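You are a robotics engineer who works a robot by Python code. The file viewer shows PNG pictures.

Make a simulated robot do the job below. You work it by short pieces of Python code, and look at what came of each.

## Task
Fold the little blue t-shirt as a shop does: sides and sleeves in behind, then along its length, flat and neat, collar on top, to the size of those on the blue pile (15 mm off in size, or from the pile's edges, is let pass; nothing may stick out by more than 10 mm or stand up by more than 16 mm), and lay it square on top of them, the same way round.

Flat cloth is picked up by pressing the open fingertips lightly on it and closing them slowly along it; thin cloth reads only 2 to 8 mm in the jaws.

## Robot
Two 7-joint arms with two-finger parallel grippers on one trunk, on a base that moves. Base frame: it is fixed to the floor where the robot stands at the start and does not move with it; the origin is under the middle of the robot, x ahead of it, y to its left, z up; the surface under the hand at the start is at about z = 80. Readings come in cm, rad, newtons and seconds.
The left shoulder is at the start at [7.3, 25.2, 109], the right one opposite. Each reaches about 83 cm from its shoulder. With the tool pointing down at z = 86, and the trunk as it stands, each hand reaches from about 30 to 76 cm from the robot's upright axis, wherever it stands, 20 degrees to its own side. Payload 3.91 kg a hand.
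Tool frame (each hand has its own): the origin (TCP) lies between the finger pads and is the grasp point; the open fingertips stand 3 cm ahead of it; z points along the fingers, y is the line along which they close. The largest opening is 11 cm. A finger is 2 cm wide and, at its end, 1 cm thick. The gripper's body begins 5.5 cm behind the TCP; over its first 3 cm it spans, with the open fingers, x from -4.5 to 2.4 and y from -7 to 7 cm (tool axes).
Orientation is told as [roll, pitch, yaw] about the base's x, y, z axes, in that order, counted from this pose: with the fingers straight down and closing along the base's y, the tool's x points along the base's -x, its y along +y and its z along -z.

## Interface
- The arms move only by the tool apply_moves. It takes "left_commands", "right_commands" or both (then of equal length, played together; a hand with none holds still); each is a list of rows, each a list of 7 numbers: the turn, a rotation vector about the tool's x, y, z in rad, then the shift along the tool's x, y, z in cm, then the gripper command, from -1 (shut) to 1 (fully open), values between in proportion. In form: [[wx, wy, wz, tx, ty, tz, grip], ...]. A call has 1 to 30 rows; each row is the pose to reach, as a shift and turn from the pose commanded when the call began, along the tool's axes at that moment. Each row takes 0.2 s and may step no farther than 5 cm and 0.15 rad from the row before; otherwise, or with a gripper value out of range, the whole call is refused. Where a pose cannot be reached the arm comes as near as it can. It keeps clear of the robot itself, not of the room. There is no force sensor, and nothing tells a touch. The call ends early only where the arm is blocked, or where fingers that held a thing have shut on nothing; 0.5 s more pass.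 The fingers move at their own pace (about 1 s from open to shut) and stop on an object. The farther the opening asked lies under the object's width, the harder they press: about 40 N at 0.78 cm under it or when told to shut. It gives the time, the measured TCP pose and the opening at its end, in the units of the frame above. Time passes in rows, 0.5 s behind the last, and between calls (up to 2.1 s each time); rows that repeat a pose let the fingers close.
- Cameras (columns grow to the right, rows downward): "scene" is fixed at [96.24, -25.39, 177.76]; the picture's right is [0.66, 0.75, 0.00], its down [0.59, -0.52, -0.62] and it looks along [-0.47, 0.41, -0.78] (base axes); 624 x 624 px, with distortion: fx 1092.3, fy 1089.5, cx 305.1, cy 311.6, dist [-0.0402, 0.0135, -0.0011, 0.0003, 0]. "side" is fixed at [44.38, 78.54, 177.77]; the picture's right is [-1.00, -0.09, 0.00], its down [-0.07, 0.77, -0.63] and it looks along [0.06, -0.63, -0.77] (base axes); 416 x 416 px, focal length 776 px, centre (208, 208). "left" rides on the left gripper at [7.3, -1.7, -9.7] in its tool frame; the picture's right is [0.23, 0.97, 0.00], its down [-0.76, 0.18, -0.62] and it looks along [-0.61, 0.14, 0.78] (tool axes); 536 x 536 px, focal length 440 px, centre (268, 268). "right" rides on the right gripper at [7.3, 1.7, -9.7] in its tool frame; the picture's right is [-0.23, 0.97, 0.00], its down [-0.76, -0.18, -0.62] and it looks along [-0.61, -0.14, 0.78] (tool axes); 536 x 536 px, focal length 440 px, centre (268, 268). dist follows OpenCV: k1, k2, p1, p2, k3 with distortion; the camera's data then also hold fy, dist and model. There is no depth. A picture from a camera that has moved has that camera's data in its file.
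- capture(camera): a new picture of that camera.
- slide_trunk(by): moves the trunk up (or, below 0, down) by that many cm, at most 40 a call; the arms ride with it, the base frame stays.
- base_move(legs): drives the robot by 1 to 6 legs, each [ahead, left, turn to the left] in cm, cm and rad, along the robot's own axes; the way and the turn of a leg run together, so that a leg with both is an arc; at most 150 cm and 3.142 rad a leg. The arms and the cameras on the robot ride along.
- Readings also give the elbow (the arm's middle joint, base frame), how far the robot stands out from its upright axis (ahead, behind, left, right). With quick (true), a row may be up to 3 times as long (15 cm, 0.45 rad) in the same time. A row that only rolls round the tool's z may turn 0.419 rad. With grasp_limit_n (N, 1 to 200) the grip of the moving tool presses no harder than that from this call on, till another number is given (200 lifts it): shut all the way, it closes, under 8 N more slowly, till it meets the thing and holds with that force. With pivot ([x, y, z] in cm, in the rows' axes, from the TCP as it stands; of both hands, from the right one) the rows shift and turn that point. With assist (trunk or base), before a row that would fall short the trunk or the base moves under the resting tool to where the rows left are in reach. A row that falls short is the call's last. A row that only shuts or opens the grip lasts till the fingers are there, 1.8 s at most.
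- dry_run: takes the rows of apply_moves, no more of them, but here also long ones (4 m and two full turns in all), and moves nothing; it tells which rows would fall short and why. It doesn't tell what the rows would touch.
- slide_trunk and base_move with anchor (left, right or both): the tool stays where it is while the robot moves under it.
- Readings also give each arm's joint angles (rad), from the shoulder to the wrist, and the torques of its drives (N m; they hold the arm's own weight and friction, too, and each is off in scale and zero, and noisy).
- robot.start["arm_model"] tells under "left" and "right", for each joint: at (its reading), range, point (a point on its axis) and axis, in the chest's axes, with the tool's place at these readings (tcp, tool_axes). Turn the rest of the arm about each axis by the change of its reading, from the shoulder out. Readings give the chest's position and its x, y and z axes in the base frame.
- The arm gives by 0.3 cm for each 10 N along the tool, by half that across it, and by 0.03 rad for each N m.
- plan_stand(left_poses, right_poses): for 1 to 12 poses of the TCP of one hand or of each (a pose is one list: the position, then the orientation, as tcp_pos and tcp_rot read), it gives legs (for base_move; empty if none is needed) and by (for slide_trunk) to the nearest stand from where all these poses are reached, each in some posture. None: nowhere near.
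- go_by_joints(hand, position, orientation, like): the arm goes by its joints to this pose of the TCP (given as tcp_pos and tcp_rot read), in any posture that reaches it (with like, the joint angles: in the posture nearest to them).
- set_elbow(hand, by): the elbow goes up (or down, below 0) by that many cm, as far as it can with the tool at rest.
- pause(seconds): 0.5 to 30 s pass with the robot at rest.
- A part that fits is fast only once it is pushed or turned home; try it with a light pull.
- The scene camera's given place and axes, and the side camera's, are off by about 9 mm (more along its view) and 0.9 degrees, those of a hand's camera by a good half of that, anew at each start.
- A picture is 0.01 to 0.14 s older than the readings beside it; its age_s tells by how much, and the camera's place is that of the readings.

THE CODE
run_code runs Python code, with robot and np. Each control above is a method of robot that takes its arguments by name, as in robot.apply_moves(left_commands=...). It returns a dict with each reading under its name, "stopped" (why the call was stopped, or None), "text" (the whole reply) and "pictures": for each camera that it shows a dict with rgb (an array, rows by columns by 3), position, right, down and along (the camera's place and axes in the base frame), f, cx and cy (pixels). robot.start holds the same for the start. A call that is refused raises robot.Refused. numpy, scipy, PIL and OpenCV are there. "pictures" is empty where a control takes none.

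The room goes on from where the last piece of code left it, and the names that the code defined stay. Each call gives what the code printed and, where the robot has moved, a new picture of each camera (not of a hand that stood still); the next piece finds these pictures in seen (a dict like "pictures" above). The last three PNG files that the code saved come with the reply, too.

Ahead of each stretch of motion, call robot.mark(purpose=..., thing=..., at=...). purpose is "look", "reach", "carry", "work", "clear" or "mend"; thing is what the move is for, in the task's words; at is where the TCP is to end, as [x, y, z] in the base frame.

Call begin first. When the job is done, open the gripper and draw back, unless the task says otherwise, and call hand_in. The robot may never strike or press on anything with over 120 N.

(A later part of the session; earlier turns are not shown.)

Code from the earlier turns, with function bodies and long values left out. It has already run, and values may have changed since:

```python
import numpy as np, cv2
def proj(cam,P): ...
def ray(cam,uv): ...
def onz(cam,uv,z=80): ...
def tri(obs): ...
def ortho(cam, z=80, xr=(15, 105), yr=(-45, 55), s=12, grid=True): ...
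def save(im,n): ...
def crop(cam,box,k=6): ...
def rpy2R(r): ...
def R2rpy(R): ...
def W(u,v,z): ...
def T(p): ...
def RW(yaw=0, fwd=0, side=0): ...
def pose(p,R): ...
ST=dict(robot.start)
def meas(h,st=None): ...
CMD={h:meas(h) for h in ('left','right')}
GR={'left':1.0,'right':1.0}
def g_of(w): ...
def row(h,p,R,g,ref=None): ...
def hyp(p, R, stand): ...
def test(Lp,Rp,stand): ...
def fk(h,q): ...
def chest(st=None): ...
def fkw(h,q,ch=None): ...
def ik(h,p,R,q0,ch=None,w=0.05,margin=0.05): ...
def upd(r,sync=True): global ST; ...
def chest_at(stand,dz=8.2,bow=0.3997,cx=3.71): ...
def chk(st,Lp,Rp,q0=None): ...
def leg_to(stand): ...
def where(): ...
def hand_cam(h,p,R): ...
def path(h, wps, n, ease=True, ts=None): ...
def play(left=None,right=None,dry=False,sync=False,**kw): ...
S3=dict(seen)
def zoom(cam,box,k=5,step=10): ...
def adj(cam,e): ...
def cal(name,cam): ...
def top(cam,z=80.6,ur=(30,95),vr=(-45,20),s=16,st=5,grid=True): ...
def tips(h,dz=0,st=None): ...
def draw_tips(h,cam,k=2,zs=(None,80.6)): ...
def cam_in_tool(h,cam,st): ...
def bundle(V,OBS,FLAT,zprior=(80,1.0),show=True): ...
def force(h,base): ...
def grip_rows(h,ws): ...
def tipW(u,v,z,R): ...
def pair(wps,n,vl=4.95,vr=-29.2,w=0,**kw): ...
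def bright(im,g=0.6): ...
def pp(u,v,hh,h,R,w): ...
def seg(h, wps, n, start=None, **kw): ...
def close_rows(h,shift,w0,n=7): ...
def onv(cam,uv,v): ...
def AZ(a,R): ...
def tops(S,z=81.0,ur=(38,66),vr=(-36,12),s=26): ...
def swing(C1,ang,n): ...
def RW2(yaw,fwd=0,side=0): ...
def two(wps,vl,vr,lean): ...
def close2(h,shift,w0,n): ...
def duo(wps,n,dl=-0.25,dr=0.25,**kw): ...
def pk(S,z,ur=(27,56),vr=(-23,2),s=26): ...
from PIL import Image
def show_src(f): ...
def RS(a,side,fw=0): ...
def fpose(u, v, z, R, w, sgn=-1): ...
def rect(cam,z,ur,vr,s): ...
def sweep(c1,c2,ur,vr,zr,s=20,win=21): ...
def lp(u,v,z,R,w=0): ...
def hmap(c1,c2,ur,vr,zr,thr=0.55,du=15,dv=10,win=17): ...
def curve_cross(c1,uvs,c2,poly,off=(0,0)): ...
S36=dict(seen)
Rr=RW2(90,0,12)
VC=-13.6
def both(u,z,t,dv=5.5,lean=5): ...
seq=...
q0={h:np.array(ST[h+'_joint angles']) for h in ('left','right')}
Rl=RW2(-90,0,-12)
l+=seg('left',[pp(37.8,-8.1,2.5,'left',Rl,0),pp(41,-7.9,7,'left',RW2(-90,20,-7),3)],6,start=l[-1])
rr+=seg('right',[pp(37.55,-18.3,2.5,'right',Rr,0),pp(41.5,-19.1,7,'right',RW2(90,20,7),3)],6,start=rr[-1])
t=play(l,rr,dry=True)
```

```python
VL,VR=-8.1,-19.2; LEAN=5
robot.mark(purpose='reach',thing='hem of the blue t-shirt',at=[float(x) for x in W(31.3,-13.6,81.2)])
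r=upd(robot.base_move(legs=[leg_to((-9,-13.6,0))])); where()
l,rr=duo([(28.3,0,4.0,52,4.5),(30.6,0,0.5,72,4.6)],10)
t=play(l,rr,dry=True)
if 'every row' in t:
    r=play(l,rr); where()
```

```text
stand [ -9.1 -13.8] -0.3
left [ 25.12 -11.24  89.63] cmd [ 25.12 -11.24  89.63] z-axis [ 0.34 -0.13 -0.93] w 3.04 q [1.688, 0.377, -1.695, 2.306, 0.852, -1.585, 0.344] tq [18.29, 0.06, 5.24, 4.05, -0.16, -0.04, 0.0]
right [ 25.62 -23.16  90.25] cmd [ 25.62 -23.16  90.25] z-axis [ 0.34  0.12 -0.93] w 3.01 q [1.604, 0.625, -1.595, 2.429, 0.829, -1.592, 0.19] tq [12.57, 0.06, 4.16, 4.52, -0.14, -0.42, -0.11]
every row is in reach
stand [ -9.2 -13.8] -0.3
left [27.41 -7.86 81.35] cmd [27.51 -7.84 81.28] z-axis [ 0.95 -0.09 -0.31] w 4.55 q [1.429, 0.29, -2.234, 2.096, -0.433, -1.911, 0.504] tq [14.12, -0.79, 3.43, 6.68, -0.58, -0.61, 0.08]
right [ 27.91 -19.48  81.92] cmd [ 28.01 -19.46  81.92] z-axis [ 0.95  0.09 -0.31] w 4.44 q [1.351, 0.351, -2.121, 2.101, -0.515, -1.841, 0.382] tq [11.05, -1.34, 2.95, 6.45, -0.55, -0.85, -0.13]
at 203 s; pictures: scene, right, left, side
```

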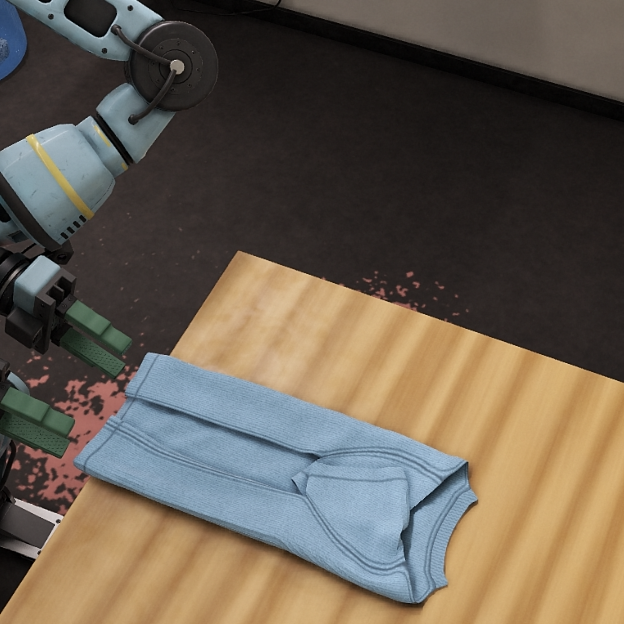

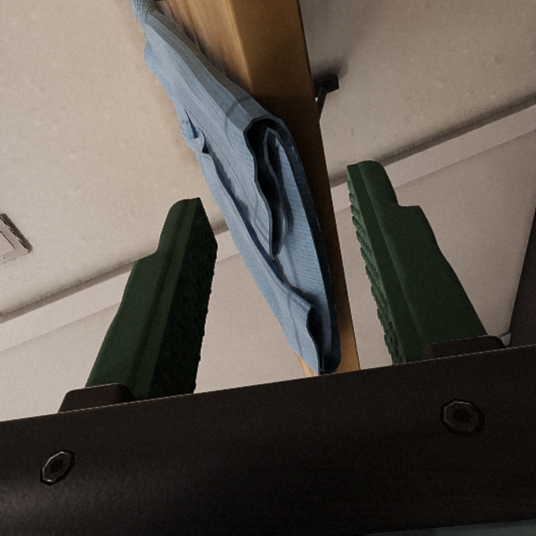

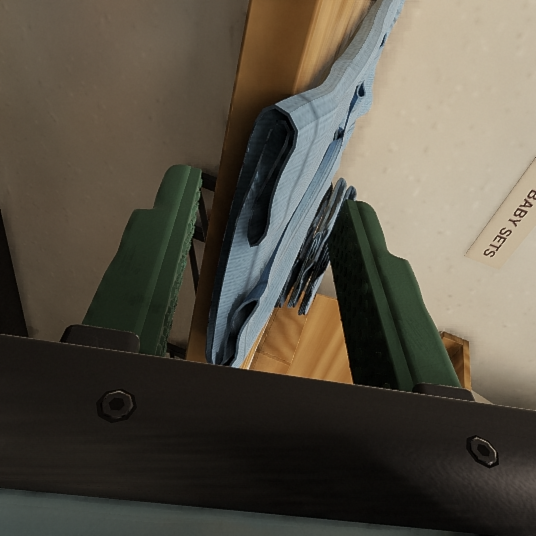

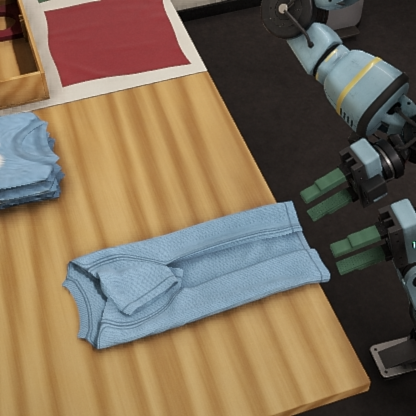

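```python
S45=dict(seen)
def ov(h,S,k=2,ue=34.6,zt=80.25):
    cam=cal(h,S[h]); im=np.array(Image.fromarray(bright(S[h]['rgb'],0.75)).resize((536*k,536*k),Image.BICUBIC))
    for z,col in ((zt,(255,0,0)),(zt-2.6,(255,255,0))):
        P=np.array([W(ue,v,z) for v in np.arange(-26,0,1.0)]); uv=proj(cam,P)*k
        for p in uv:
            if np.all(np.abs(p)<3000): cv2.circle(im,tuple(int(x) for x in p),2,col,-1)
    return im
save(np.hstack([ov('left',S45)[:800,300:800],ov('right',S45)[:800,300:800]]),'a.png')
save(pk(S45,81.0,(28,45),(-25,-2),26),'b.png')
cL=cal('left',S45['left']); cR=cal('right',S45['right']); cs=cal('scene',S45['scene']); cd=cal('side',S45['side'])
for nm,ob in {'flap1 corner':[(cL,(251,245)),(cR,(313,305))],'flap2 corner':[(cL,(258,297)),(cR,(274,257))],'left fold':[(cL,(274,105)),(cR,(322,375))],'right fold':[(cL,(212,365)),(cR,(258,116))]}.items():
    P,e=tri(ob); print(nm,T(P).round(2),np.round(e,2))
```

```text
flap1 corner [ 32.79 -11.94  79.94] [0.33 0.33]
flap2 corner [ 33.2  -15.25  80.93] [0.38 0.38]
left fold [33.   -5.81 79.88] [0.81 0.81]
right fold [ 32.7  -21.41  79.9 ] [0.64 0.64]
at 203 s; pictures: a.png, b.png
```

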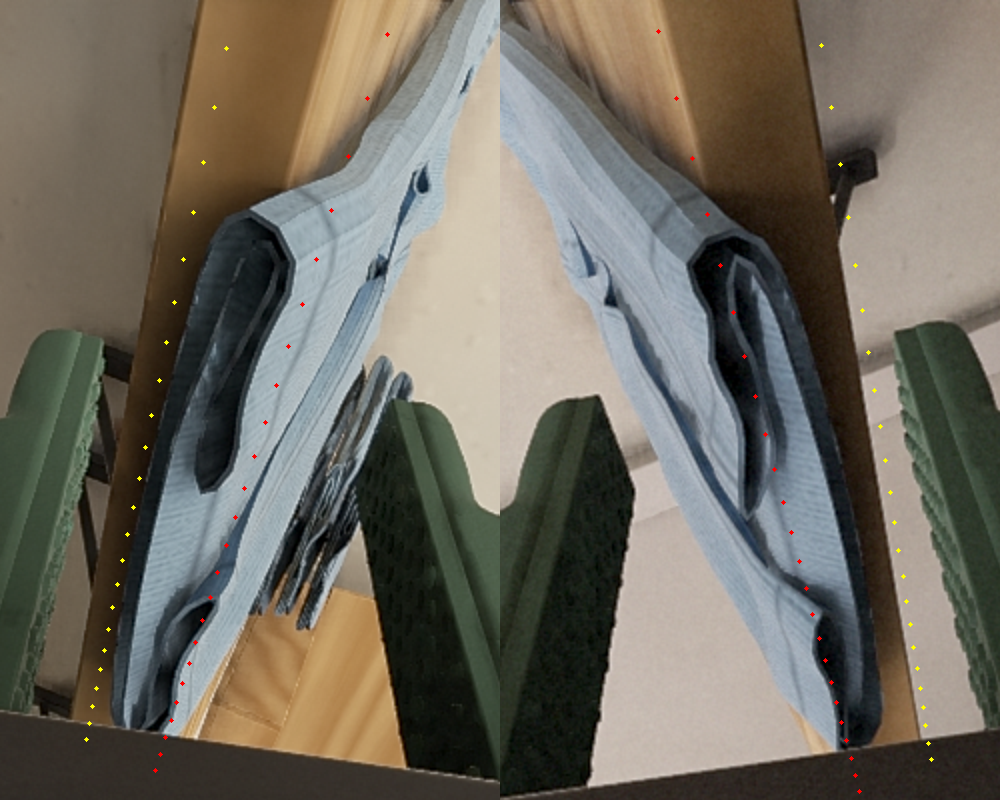

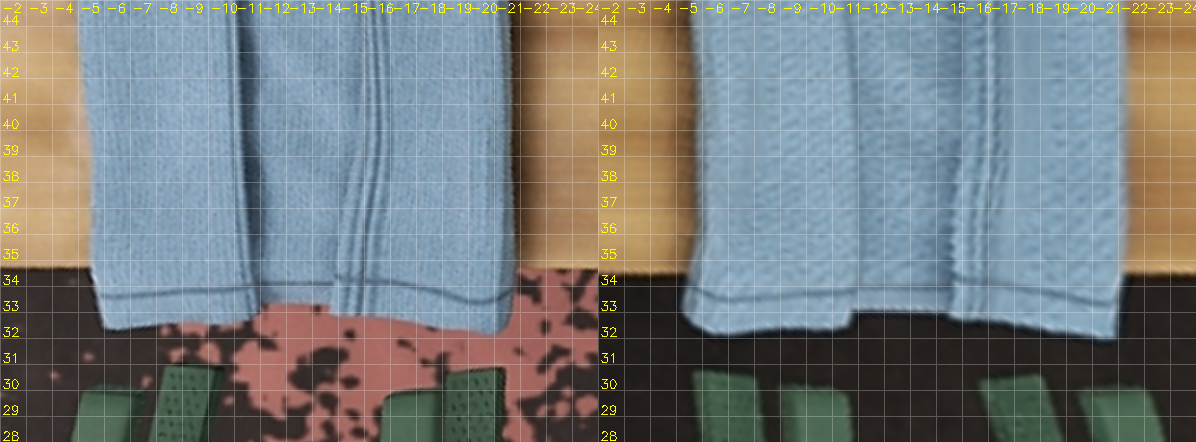

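```python
robot.mark(purpose='reach',thing='hem of the blue t-shirt',at=[float(x) for x in W(31.5,-13.6,81.5)])
l,rr=duo([(31.8,0,-0.2,72,4.6),(34.45,0,-0.2,72,4.4),(34.45,0,0.15,72,0)],11,ts=[0.2,0.5,1],ease=False)
l.append(l[-1]); rr.append(rr[-1])
B=dict(ST)
r=play(l,rr); where(); print(force('left',B),force('right',B))
```

```text
stand [ -9.2 -13.8] -0.3
left [31.18 -7.88 80.95] cmd [31.36 -7.84 80.93] z-axis [ 0.95 -0.09 -0.31] w 0.38 q [1.361, 0.379, -2.075, 2.028, -0.482, -1.738, 0.4] tq [17.01, 1.09, 3.85, 5.97, -0.49, -0.63, -0.03]
right [ 31.75 -19.44  81.6 ] cmd [ 31.86 -19.46  81.57] z-axis [ 0.95  0.09 -0.31] w 0.38 q [1.346, 0.391, -2.028, 2.03, -0.494, -1.707, 0.353] tq [12.08, -0.52, 3.03, 6.66, -0.54, -0.87, -0.17]
(array([-4.3, -0.5,  0.7]), np.float64(-1.0)) (array([-0.4,  0.5, -0.5]), np.float64(-0.5))
at 207 s; pictures: scene, right, left, side
```

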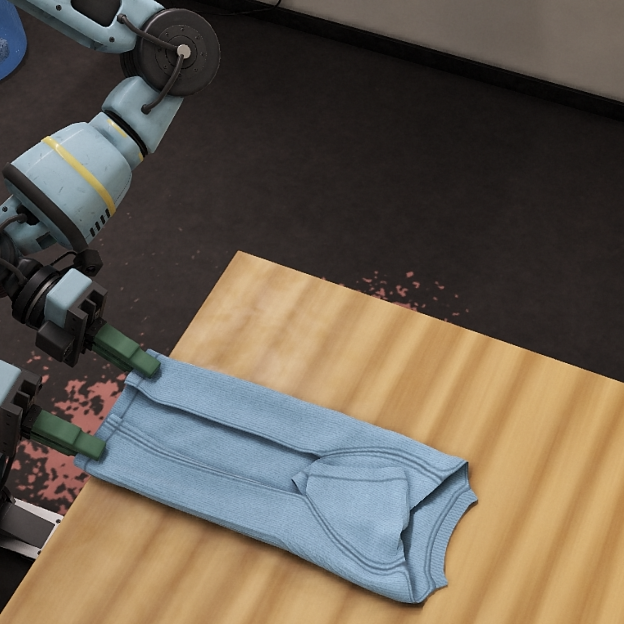

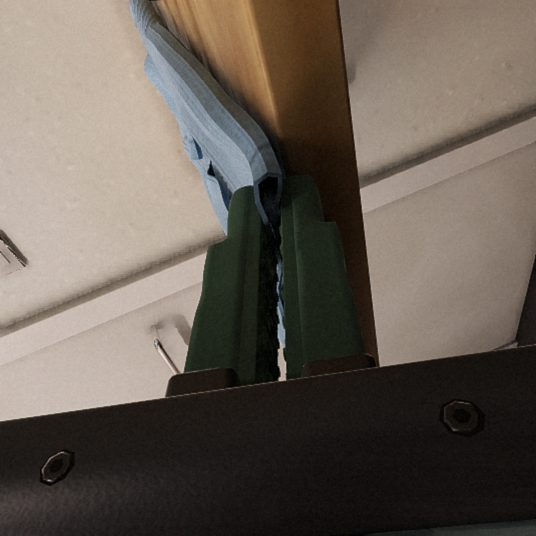

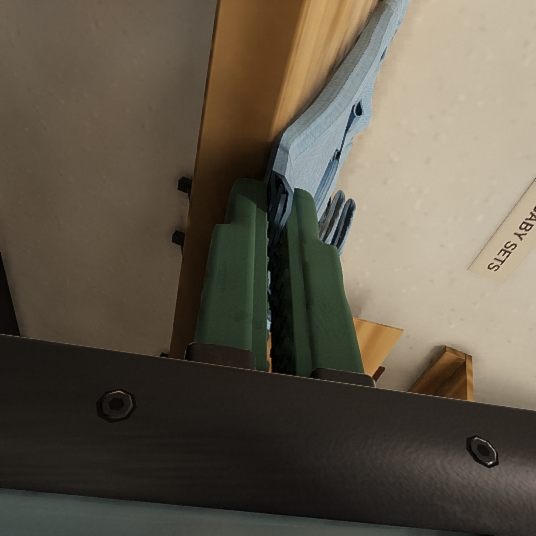

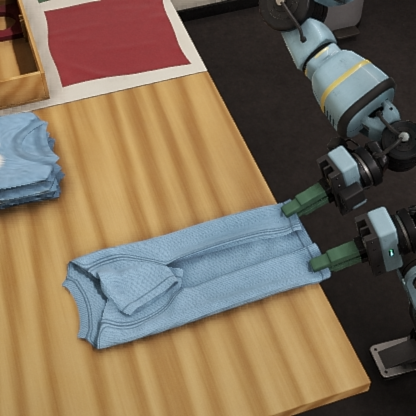

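```python
l,rr=duo([(32.8,0,2.8,63,0),(30.0,0,9,43,0),(28.0,0,15.3,20,0)],15)
t=play(l,rr,dry=True)
if 'every row' in t:
    robot.mark(purpose='work',thing='hem of the blue t-shirt, lengthwise fold',at=[float(x) for x in (l[-1][0]+rr[-1][0])/2])
    r=play(l,rr); where()
    S46={k:robot.capture(camera=k)['pictures'][k] for k in ['scene','side']}
    save(pk(S46,81.0,(24,64),(-26,-1),22),'a.png')
```

```text
every row is in reach
stand [ -9.2 -13.8] -0.3
left [26.62 -7.85 98.06] cmd [26.73 -7.84 97.97] z-axis [ 0.34 -0.09 -0.94] w 0.38 q [1.71, 0.454, -1.391, 2.381, 1.082, -1.796, 0.23] tq [18.2, -0.08, 4.65, 1.76, -0.2, -0.09, -0.04]
right [ 27.12 -19.49  98.7 ] cmd [ 27.23 -19.46  98.61] z-axis [ 0.34  0.09 -0.94] w 0.38 q [1.684, 0.438, -1.34, 2.358, 1.082, -1.826, 0.187] tq [13.9, -1.15, 4.24, 2.7, -0.18, -0.56, -0.08]
at 210 s; pictures: scene, right, left, side, a.png
```

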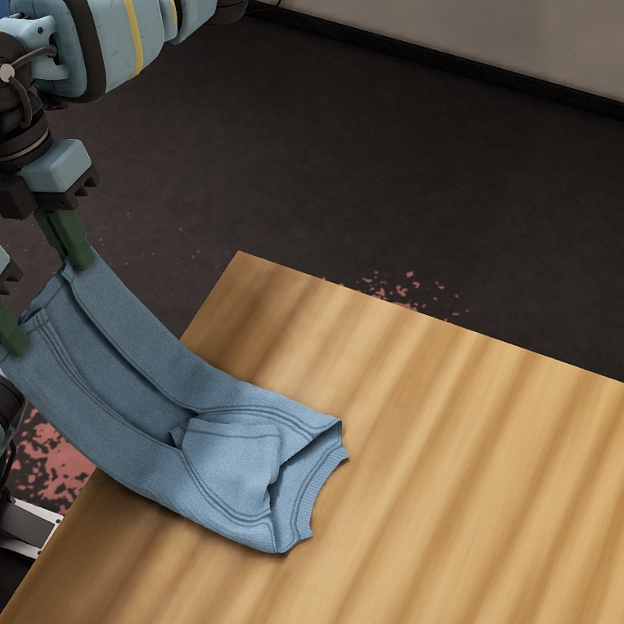

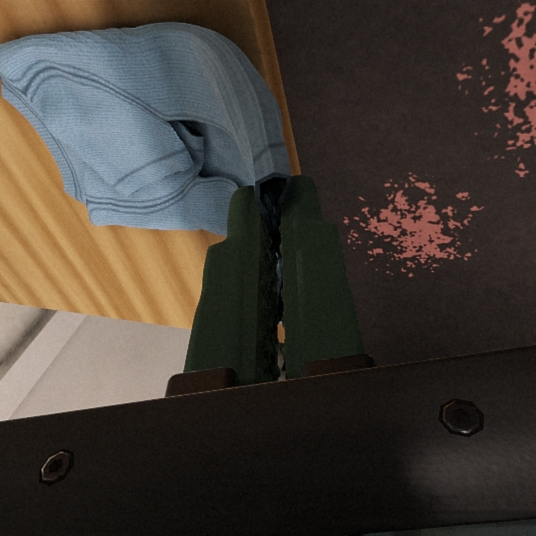

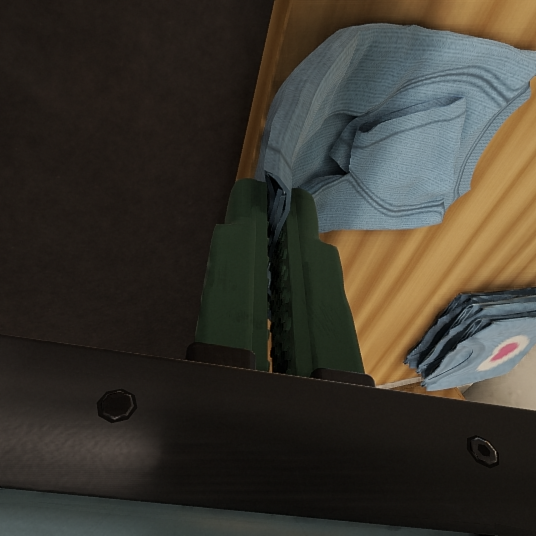

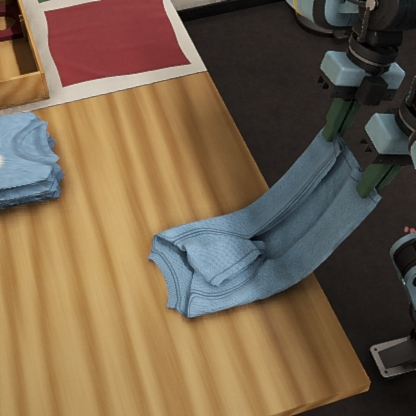

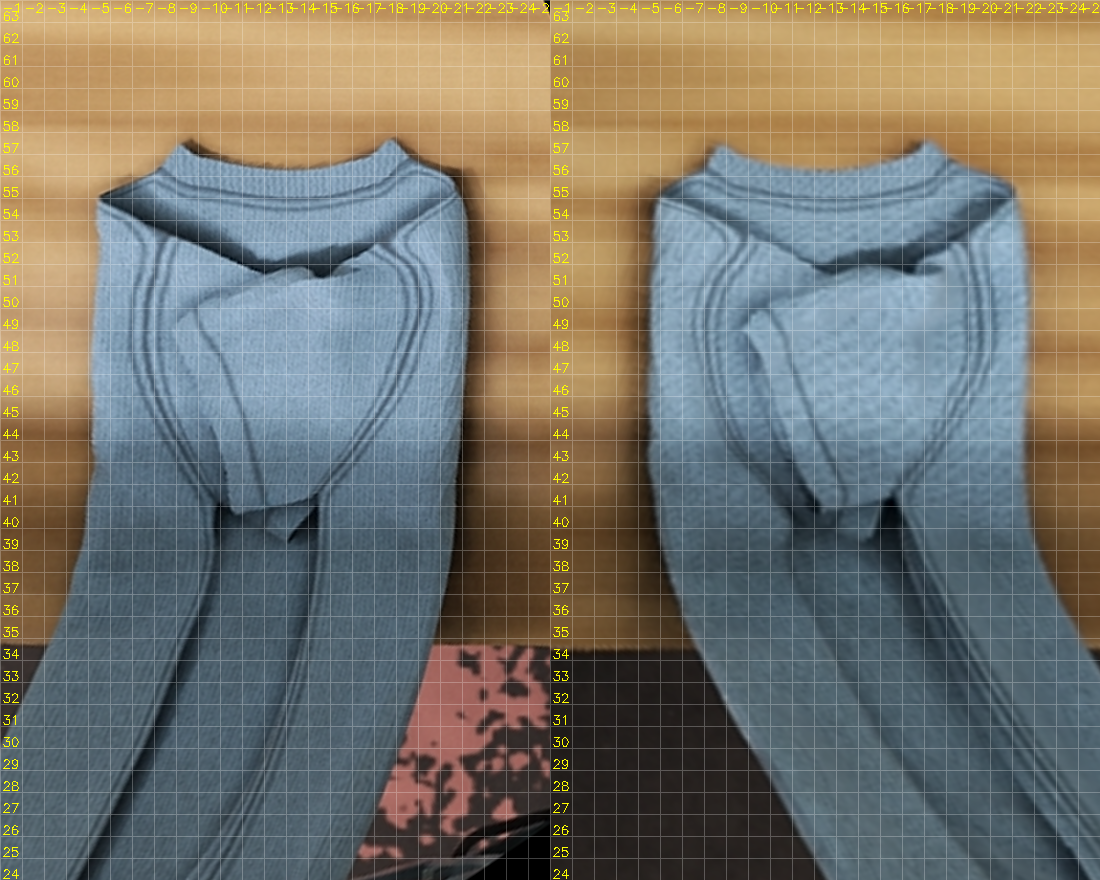

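```python
l,rr=duo([(26.6,0,18.6,18,0)],5)
t=play(l,rr,dry=True)
if 'every row' in t:
    robot.mark(purpose='work',thing='hem of the blue t-shirt, lengthwise fold',at=[float(x) for x in W(44,-13.6,94)])
    l2=seg('left',[pp(u-0.25,VL-0.15,hh,'left',RW2(-90,tt,-5),0) for u,hh,tt in [(33,17.6,4),(39.5,14.8,-8),(44.0,10.5,-14)]],12,start=l[-1])
    r2=seg('right',[pp(u+0.25,VR-0.15,hh,'right',RW2(90,tt,5),0) for u,hh,tt in [(33,17.6,4),(39.5,14.8,-8),(44.0,10.5,-14)]],12,start=rr[-1])
    t=play(l+l2,rr+r2,dry=True)
    if 'every row' in t:
        r=play(l+l2,rr+r2); where()
        S47={k:robot.capture(camera=k)['pictures'][k] for k in ['scene','side']}
        save(pk(S47,81.0,(24,64),(-26,-1),22),'a.png')
```

```text
every row is in reach
every row is in reach
stand [ -9.2 -13.8] -0.3
left [44.33 -8.   93.21] cmd [44.47 -7.99 93.26] z-axis [-0.24 -0.09 -0.97] w 0.38 q [1.747, 0.264, -1.375, 1.246, 1.574, -1.689, -0.583] tq [27.5, 0.58, 5.36, 3.56, 0.22, -0.3, 0.1]
right [ 44.81 -19.62  93.95] cmd [ 44.97 -19.61  93.9 ] z-axis [-0.24  0.09 -0.97] w 0.38 q [1.787, 0.246, -1.414, 1.208, 1.611, -1.681, -0.607] tq [19.47, -1.27, 4.68, 3.4, 0.46, -0.81, -0.19]
at 215 s; pictures: scene, right, left, side, a.png
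```

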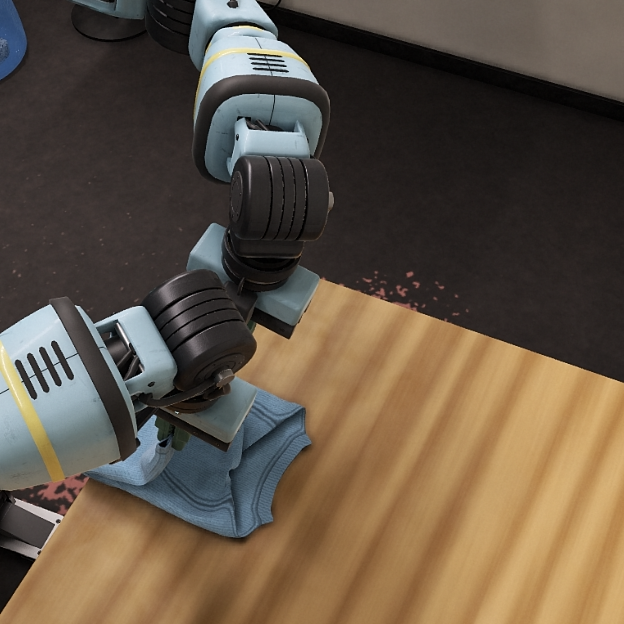

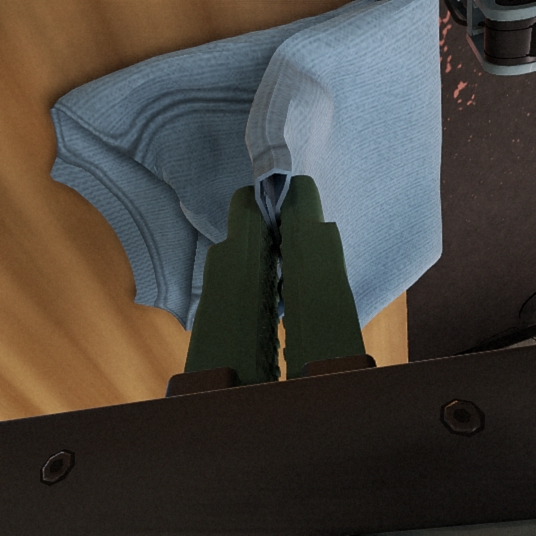

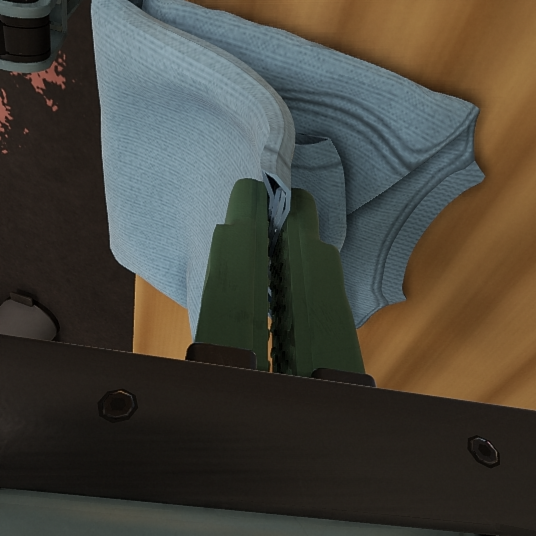

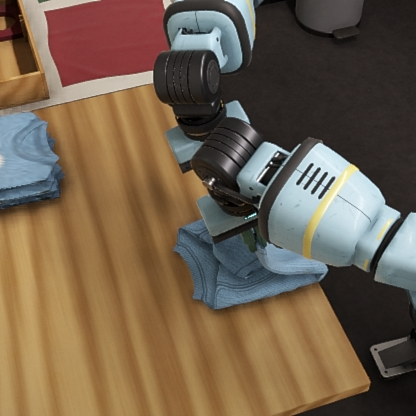

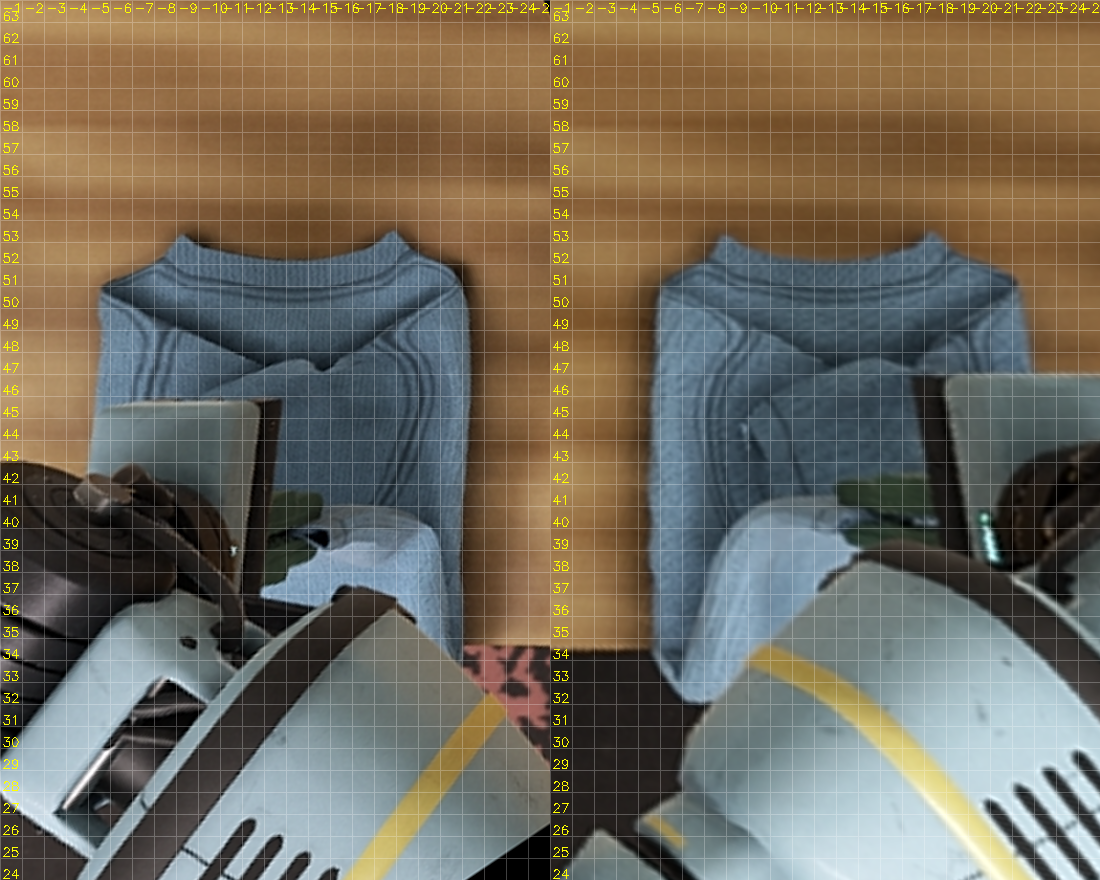

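```python
l,rr=duo([(47.2,-0.25,6.2,-16,0),(49.1,-0.3,2.6,-17,0)],8)
t=play(l,rr,dry=True)
if 'every row' in t:
    robot.mark(purpose='work',thing='hem of the blue t-shirt, lengthwise fold',at=[float(x) for x in (l[-1][0]+rr[-1][0])/2])
    r=play(l,rr); where()
    S48={k:robot.capture(camera=k)['pictures'][k] for k in ['scene','side','left','right']}
    save(pk(S48,81.5,(28,58),(-26,-1),22),'a.png')
```

```text
every row is in reach
stand [ -9.2 -13.8] -0.3
left [49.63 -8.2  85.33] cmd [49.72 -8.14 85.32] z-axis [-0.29 -0.09 -0.95] w 0.38 q [1.695, 0.009, -1.429, 0.62, 1.539, -1.614, -0.956] tq [29.13, 0.41, 3.29, 3.1, 0.1, -0.26, 0.08]
right [ 50.13 -19.77  85.97] cmd [ 50.22 -19.76  85.96] z-axis [-0.29  0.08 -0.95] w 0.38 q [1.716, -0.028, -1.442, 0.546, 1.55, -1.627, -1.002] tq [21.04, -1.28, 1.65, 3.5, 0.3, -0.68, -0.05]
at 217 s; pictures: scene, right, left, side, a.png
```

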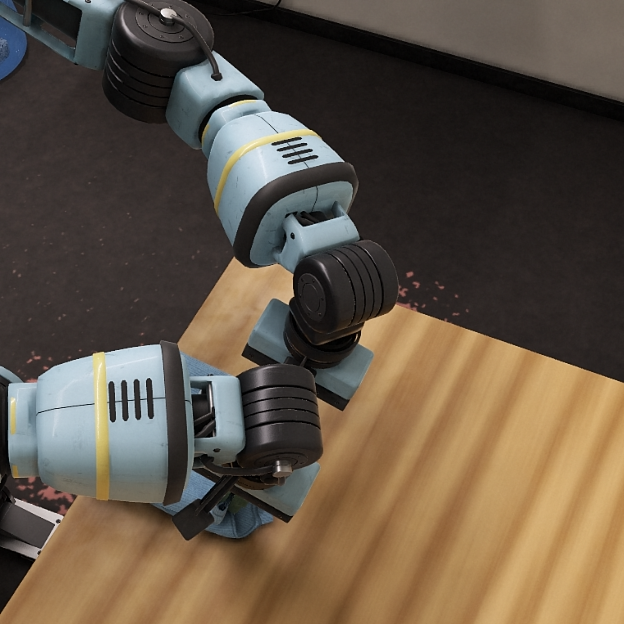

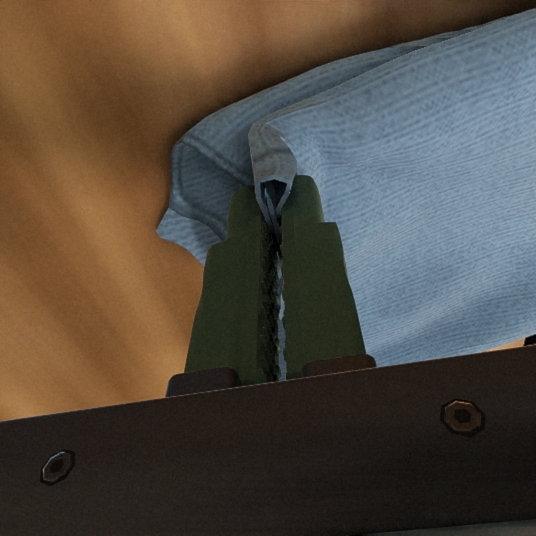

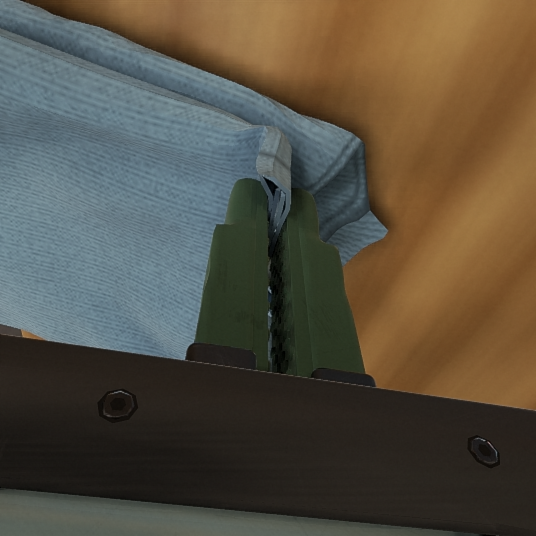

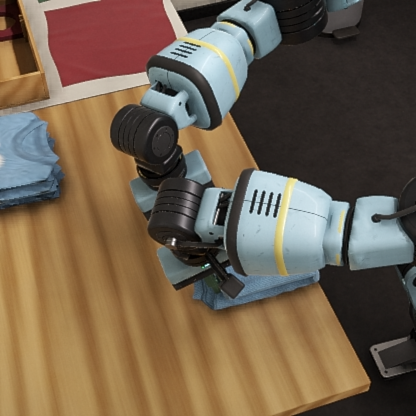

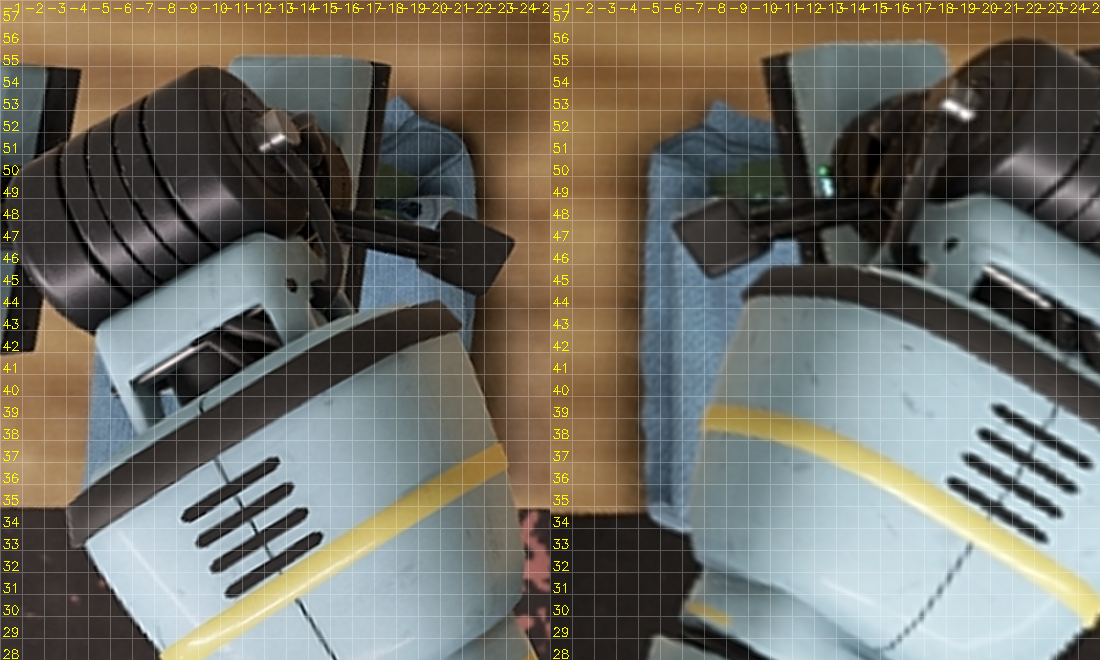

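```python
l,rr=duo([(49.75,-0.3,2.35,-17,1.5),(50.7,-0.3,2.5,-17,3.2),(50.9,-0.3,5.0,-10,3.4),(47,-0.3,10,10,3.4)],12,ts=[0.17,0.36,0.6,1],ease=False)
t=play(l,rr,dry=True)
if 'every row' in t:
    robot.mark(purpose='clear',thing='hem of the blue t-shirt',at=[float(x) for x in (l[-1][0]+rr[-1][0])/2])
    r=play(l,rr); where()
    S49={k:robot.capture(camera=k)['pictures'][k] for k in ['scene','side','left','right']}
    save(pk(S49,81.5,(28,58),(-26,-1),22),'a.png')
```

```text
right hand would fall short: row 4 (row 4: the arm is stretched; short by 0.5 cm and 0.0 rad; another posture of the arm reaches the last pose; with assist the robot looks for a place from which the rows are in reach)
at 217 s; pictures: scene, side
```

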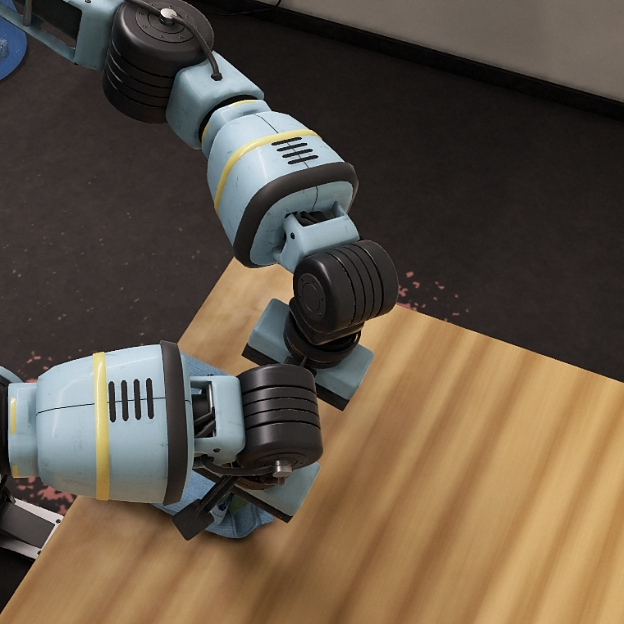

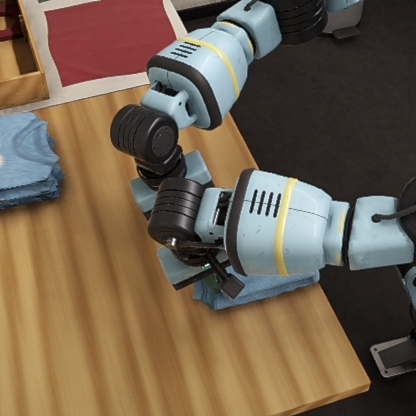

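```python
l,rr=duo([(49.7,-0.3,2.4,-14,1.5),(50.6,-0.3,2.6,-9,3.2),(50.7,-0.3,5.0,-3,3.4),(46,-0.3,10,12,3.4)],12,ts=[0.17,0.36,0.6,1],ease=False)
t=play(l,rr,dry=True)
if 'every row' in t:
    robot.mark(purpose='clear',thing='hem of the blue t-shirt',at=[float(x) for x in (l[-1][0]+rr[-1][0])/2])
    r=play(l,rr); where()
    S49={k:robot.capture(camera=k)['pictures'][k] for k in ['scene','side','left','right']}
    save(pk(S49,81.5,(28,58),(-26,-1),22),'a.png')
```

```text
every row is in reach
stand [ -9.2 -13.8] -0.3
left [45.03 -8.15 92.78] cmd [45.13 -8.14 92.78] z-axis [ 0.21 -0.09 -0.97] w 3.29 q [1.782, 0.4, -1.496, 1.634, 1.225, -1.428, -0.333] tq [24.96, 0.17, 5.8, 2.98, -0.1, 0.24, 0.03]
right [ 45.52 -19.79  93.42] cmd [ 45.63 -19.76  93.42] z-axis [ 0.21  0.09 -0.97] w 3.29 q [1.81, 0.393, -1.511, 1.611, 1.253, -1.419, -0.358] tq [18.76, -1.4, 6.13, 2.22, 0.05, -0.41, -0.14]
at 220 s; pictures: scene, right, left, side, a.png
```

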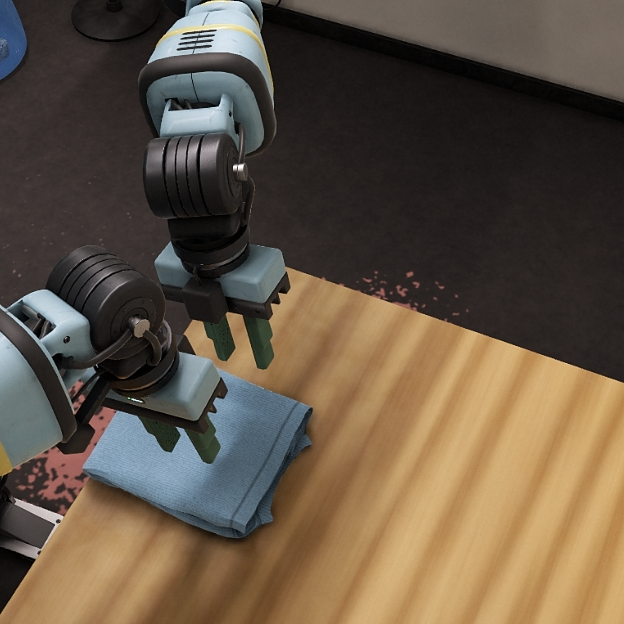

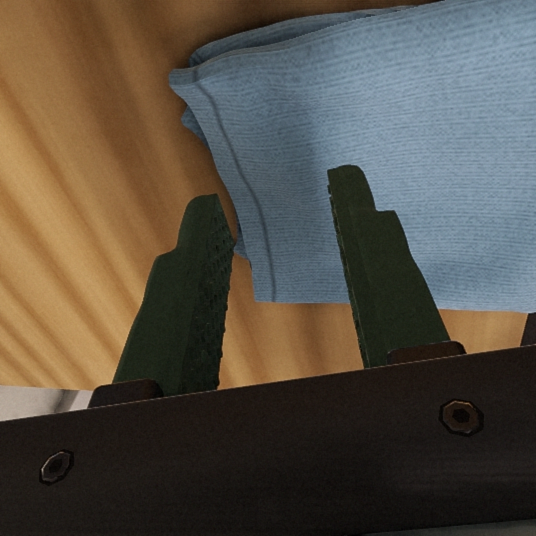

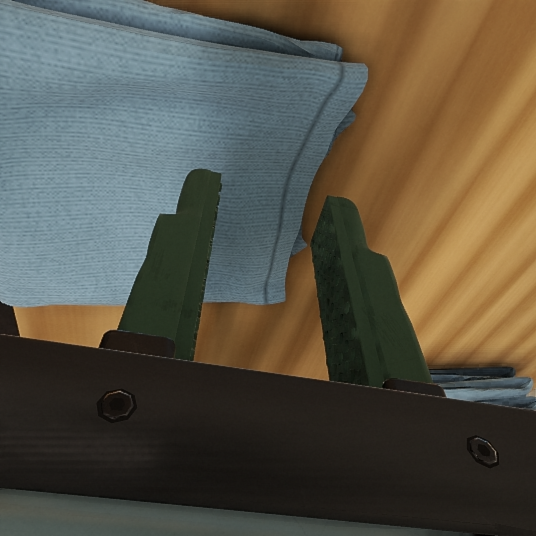

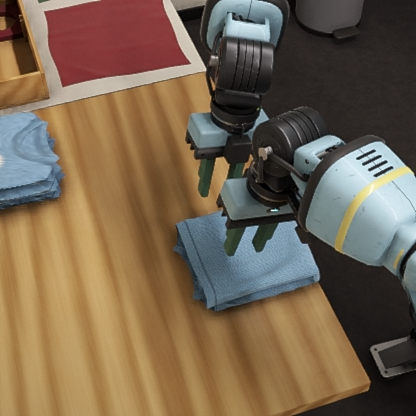

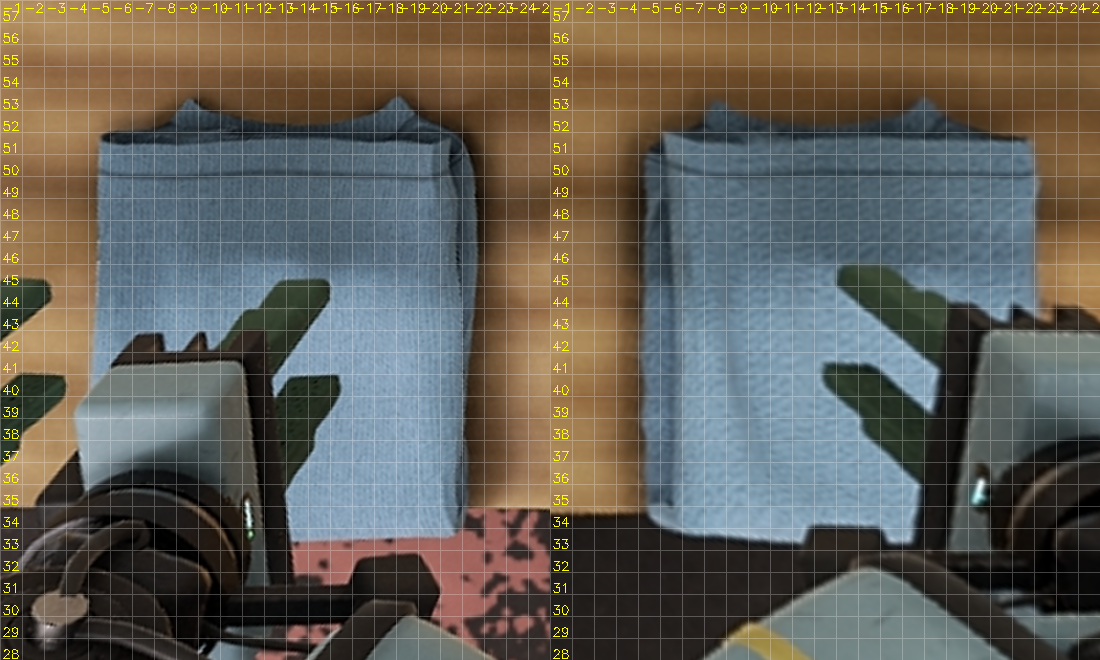

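```python
save(bright(zoom(S49['scene'],(70,380,330,550),4)),'a.png')
save(bright(zoom(S49['side'],(165,195,335,320),6)),'b.png')
cL=cal('left',S49['left']); cR=cal('right',S49['right']); cs=cal('scene',S49['scene']); cd=cal('side',S49['side'])
for nm,ob in {'hem L':[(cs,(311,409)),(cd,(214,306)),(cL,(367,66)),(cR,(256,302))],'hem R':[(cs,(243,530)),(cd,(175,225)),(cL,(285,302)),(cR,(170,73))]}.items():
    P,e=tri(ob); print(nm,T(P).round(2),np.round(e,2)); P,e=tri(ob[:2]); print('   fixed',T(P).round(2),np.round(e,2))
```

```text
hem L [51.64 -5.96 82.29] [0.35 0.57 0.43 0.77]
   fixed [51.41 -5.98 81.92] [0.4 0.4]
hem R [ 51.86 -21.76  82.72] [0.13 0.19 0.37 0.3 ]
   fixed [ 51.91 -21.75  82.77] [0.16 0.16]
at 220 s; pictures: a.png, b.png
```

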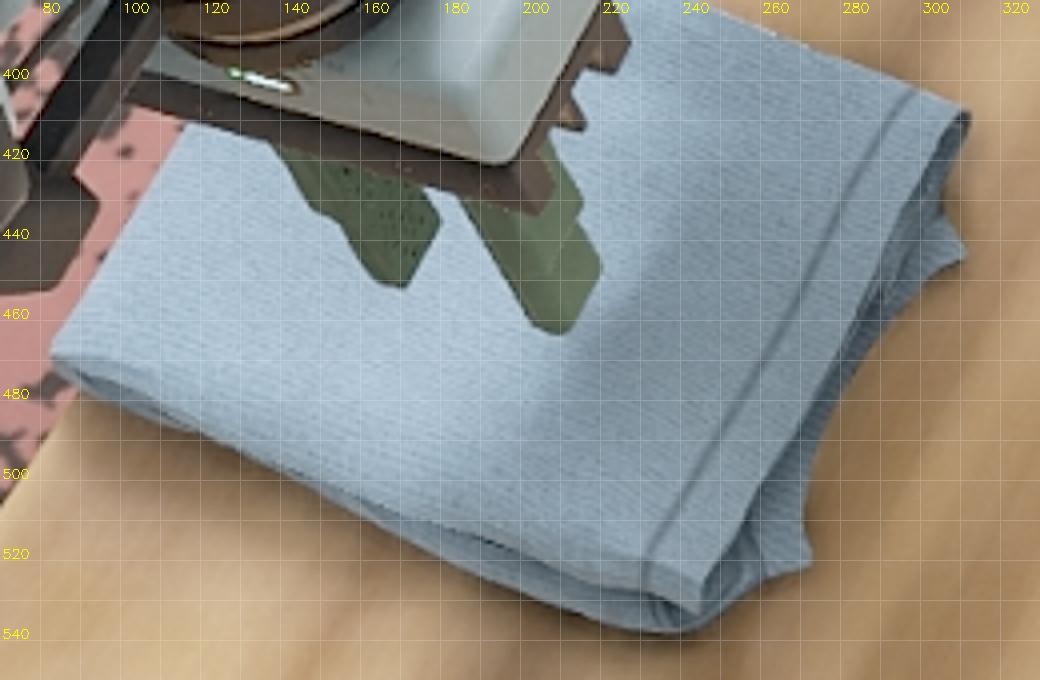

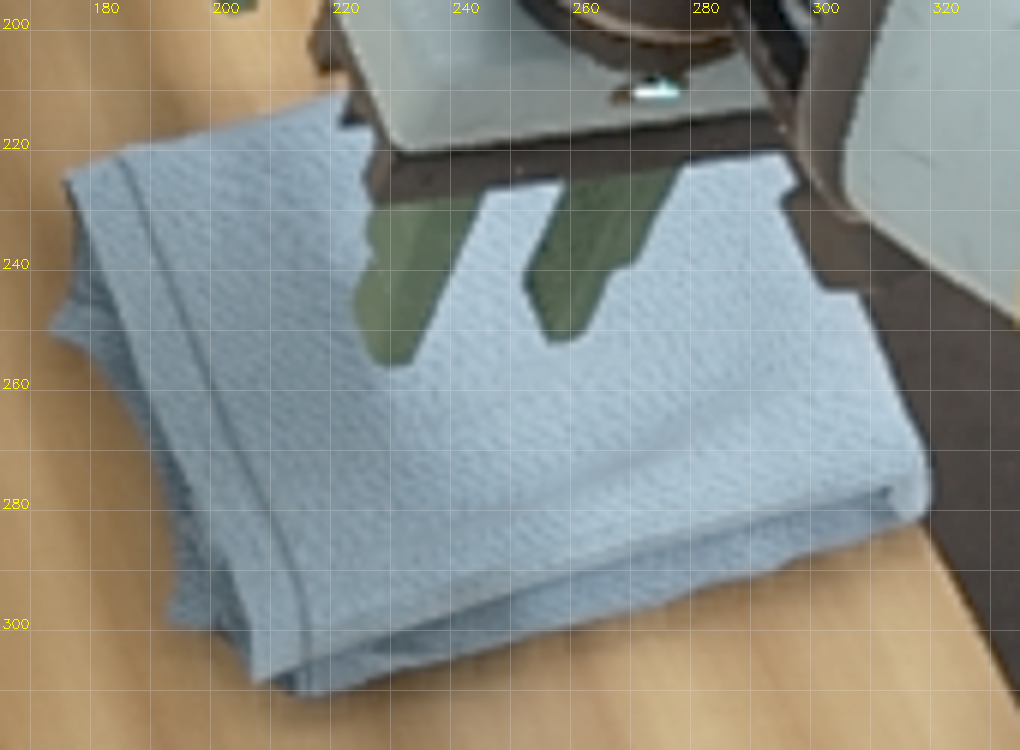

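```python
def body_ov(S,name,stand,box,k):
    cam=cal(name,S[name]); im=bright(crop(S[name],box,k),0.55).copy()
    for dv in (0,):
        for a,col in ((0,(255,0,0)),(10,(255,255,0)),(20,(0,255,0)),(30,(0,255,255))):
            for z in range(0,125,10):
                p=(proj(cam,W(stand[0]+a,stand[1]+dv,z))-box[:2])*k
                cv2.circle(im,(int(p[0]),int(p[1])),3,col,-1)
                if z in(40,60,80,100): cv2.putText(im,f'{a},{z}',(int(p[0])+4,int(p[1])),0,.4,col,1)
    return im
save(body_ov(S36,'side',(6.1,-10.1),(266,80,416,416),3),'a.png')
save(body_ov(S36,'scene',(6.1,-10.1),(0,0,220,560),2),'b.png')
save(S3['right']['rgb'],'c.png')
print(robot.start.keys())
```

```text
dict_keys(['stopped', 'text', 'time', 'left_tcp_pos', 'left_tcp_rot', 'left_grip_width', 'left_joint angles', 'left_joint torques', 'left_elbow', 'right_tcp_pos', 'right_tcp_rot', 'right_grip_width', 'right_joint angles', 'right_joint torques', 'right_elbow', 'trunk travel left (down, up)', 'robot x, y, heading', 'stands out', 'chest position', 'chest axes', 'pictures', 'arm_model'])
at 220 s; pictures: a.png, b.png, c.png
```

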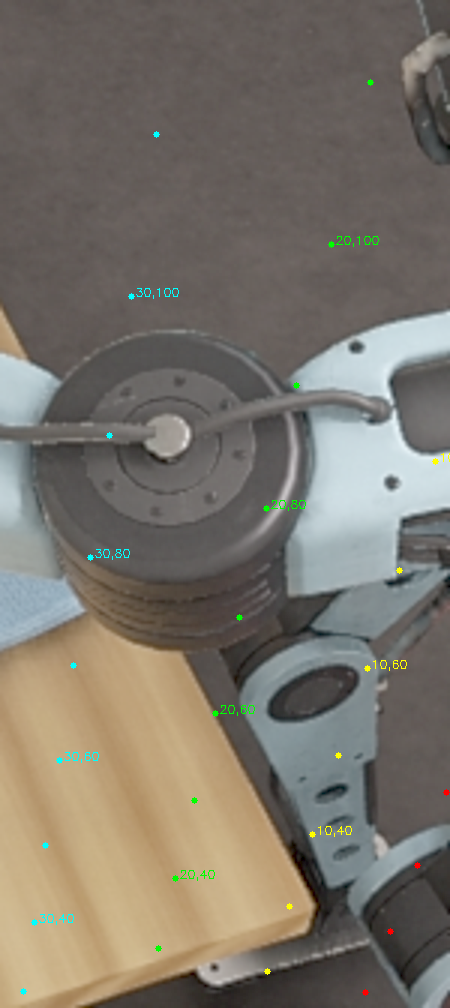

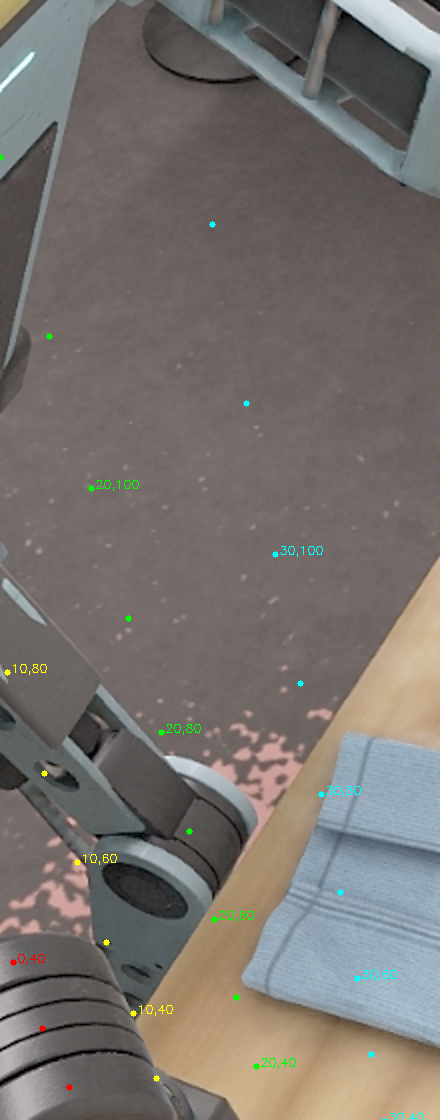

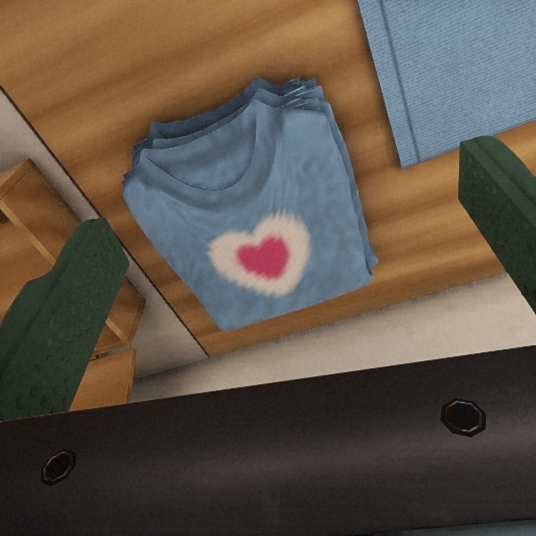

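```python
cs=cal('scene',S36['scene']); cd=cal('side',S36['side'])
def at_v(cam,uv,v):
    o=T(cam['position']); d=T(ray(cam,uv)); return o+d*(v-o[1])/d[1]
for dv in (4,6,8,10,12,14):
    print(dv,'knee L',(at_v(cs,(70,440),-10.1+dv)-[6.1,0,0]).round(1),'knee R',(at_v(cd,(370,310),-10.1-dv)-[6.1,0,0]).round(1),
      'thigh front',(at_v(cs,(50,342),-10.1+dv)-[6.1,0,0]).round(1),(at_v(cs,(2,275),-10.1+dv)-[6.1,0,0]).round(1),'knee front',(at_v(cs,(128,415),-10.1+dv)-[6.1,0,0]).round(1))
for dv in (0,5,10,14):
    print(dv,'chest',(at_v(cs,(28,65),-10.1+dv)-[6.1,0,0]).round(1),(at_v(cs,(14,170),-10.1+dv)-[6.1,0,0]).round(1))
```

```text
4 knee L [10.6 -6.1 52.4] knee R [ 10.2 -14.1  51.9] thigh front [12.5 -6.1 75.4] [ 8.5 -6.1 85.6] knee front [21.5 -6.1 65.5]
6 knee L [ 8.5 -4.1 48. ] knee R [  8.5 -16.1  48.1] thigh front [10.5 -4.1 71.8] [ 6.3 -4.1 82.4] knee front [19.7 -4.1 61.5]
8 knee L [ 6.4 -2.1 43.6] knee R [  6.9 -18.1  44.3] thigh front [ 8.4 -2.1 68.2] [ 4.1 -2.1 79.1] knee front [18.  -2.1 57.6]
10 knee L [ 4.2 -0.1 39.2] knee R [  5.2 -20.1  40.6] thigh front [ 6.4 -0.1 64.7] [ 1.9 -0.1 75.9] knee front [16.3 -0.1 53.7]
12 knee L [ 2.1  1.9 34.8] knee R [  3.5 -22.1  36.8] thigh front [ 4.3  1.9 61.1] [-0.3  1.9 72.7] knee front [14.5  1.9 49.7]
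14 knee L [-0.   3.9 30.4] knee R [  1.8 -24.1  33. ] thigh front [ 2.2  3.9 57.5] [-2.5  3.9 69.5] knee front [12.8  3.9 45.8]
0 chest [ 23.3 -10.1 122.5] [ 18.7 -10.1 109.3]
5 chest [ 18.8  -5.1 117.3] [ 13.8  -5.1 102.8]
10 chest [ 1.430e+01 -1.000e-01  1.121e+02] [ 8.8 -0.1 96.4]
14 chest [ 10.7   3.9 108. ] [ 4.9  3.9 91.3]
at 220 s; pictures: none, as the robot has not moved
```

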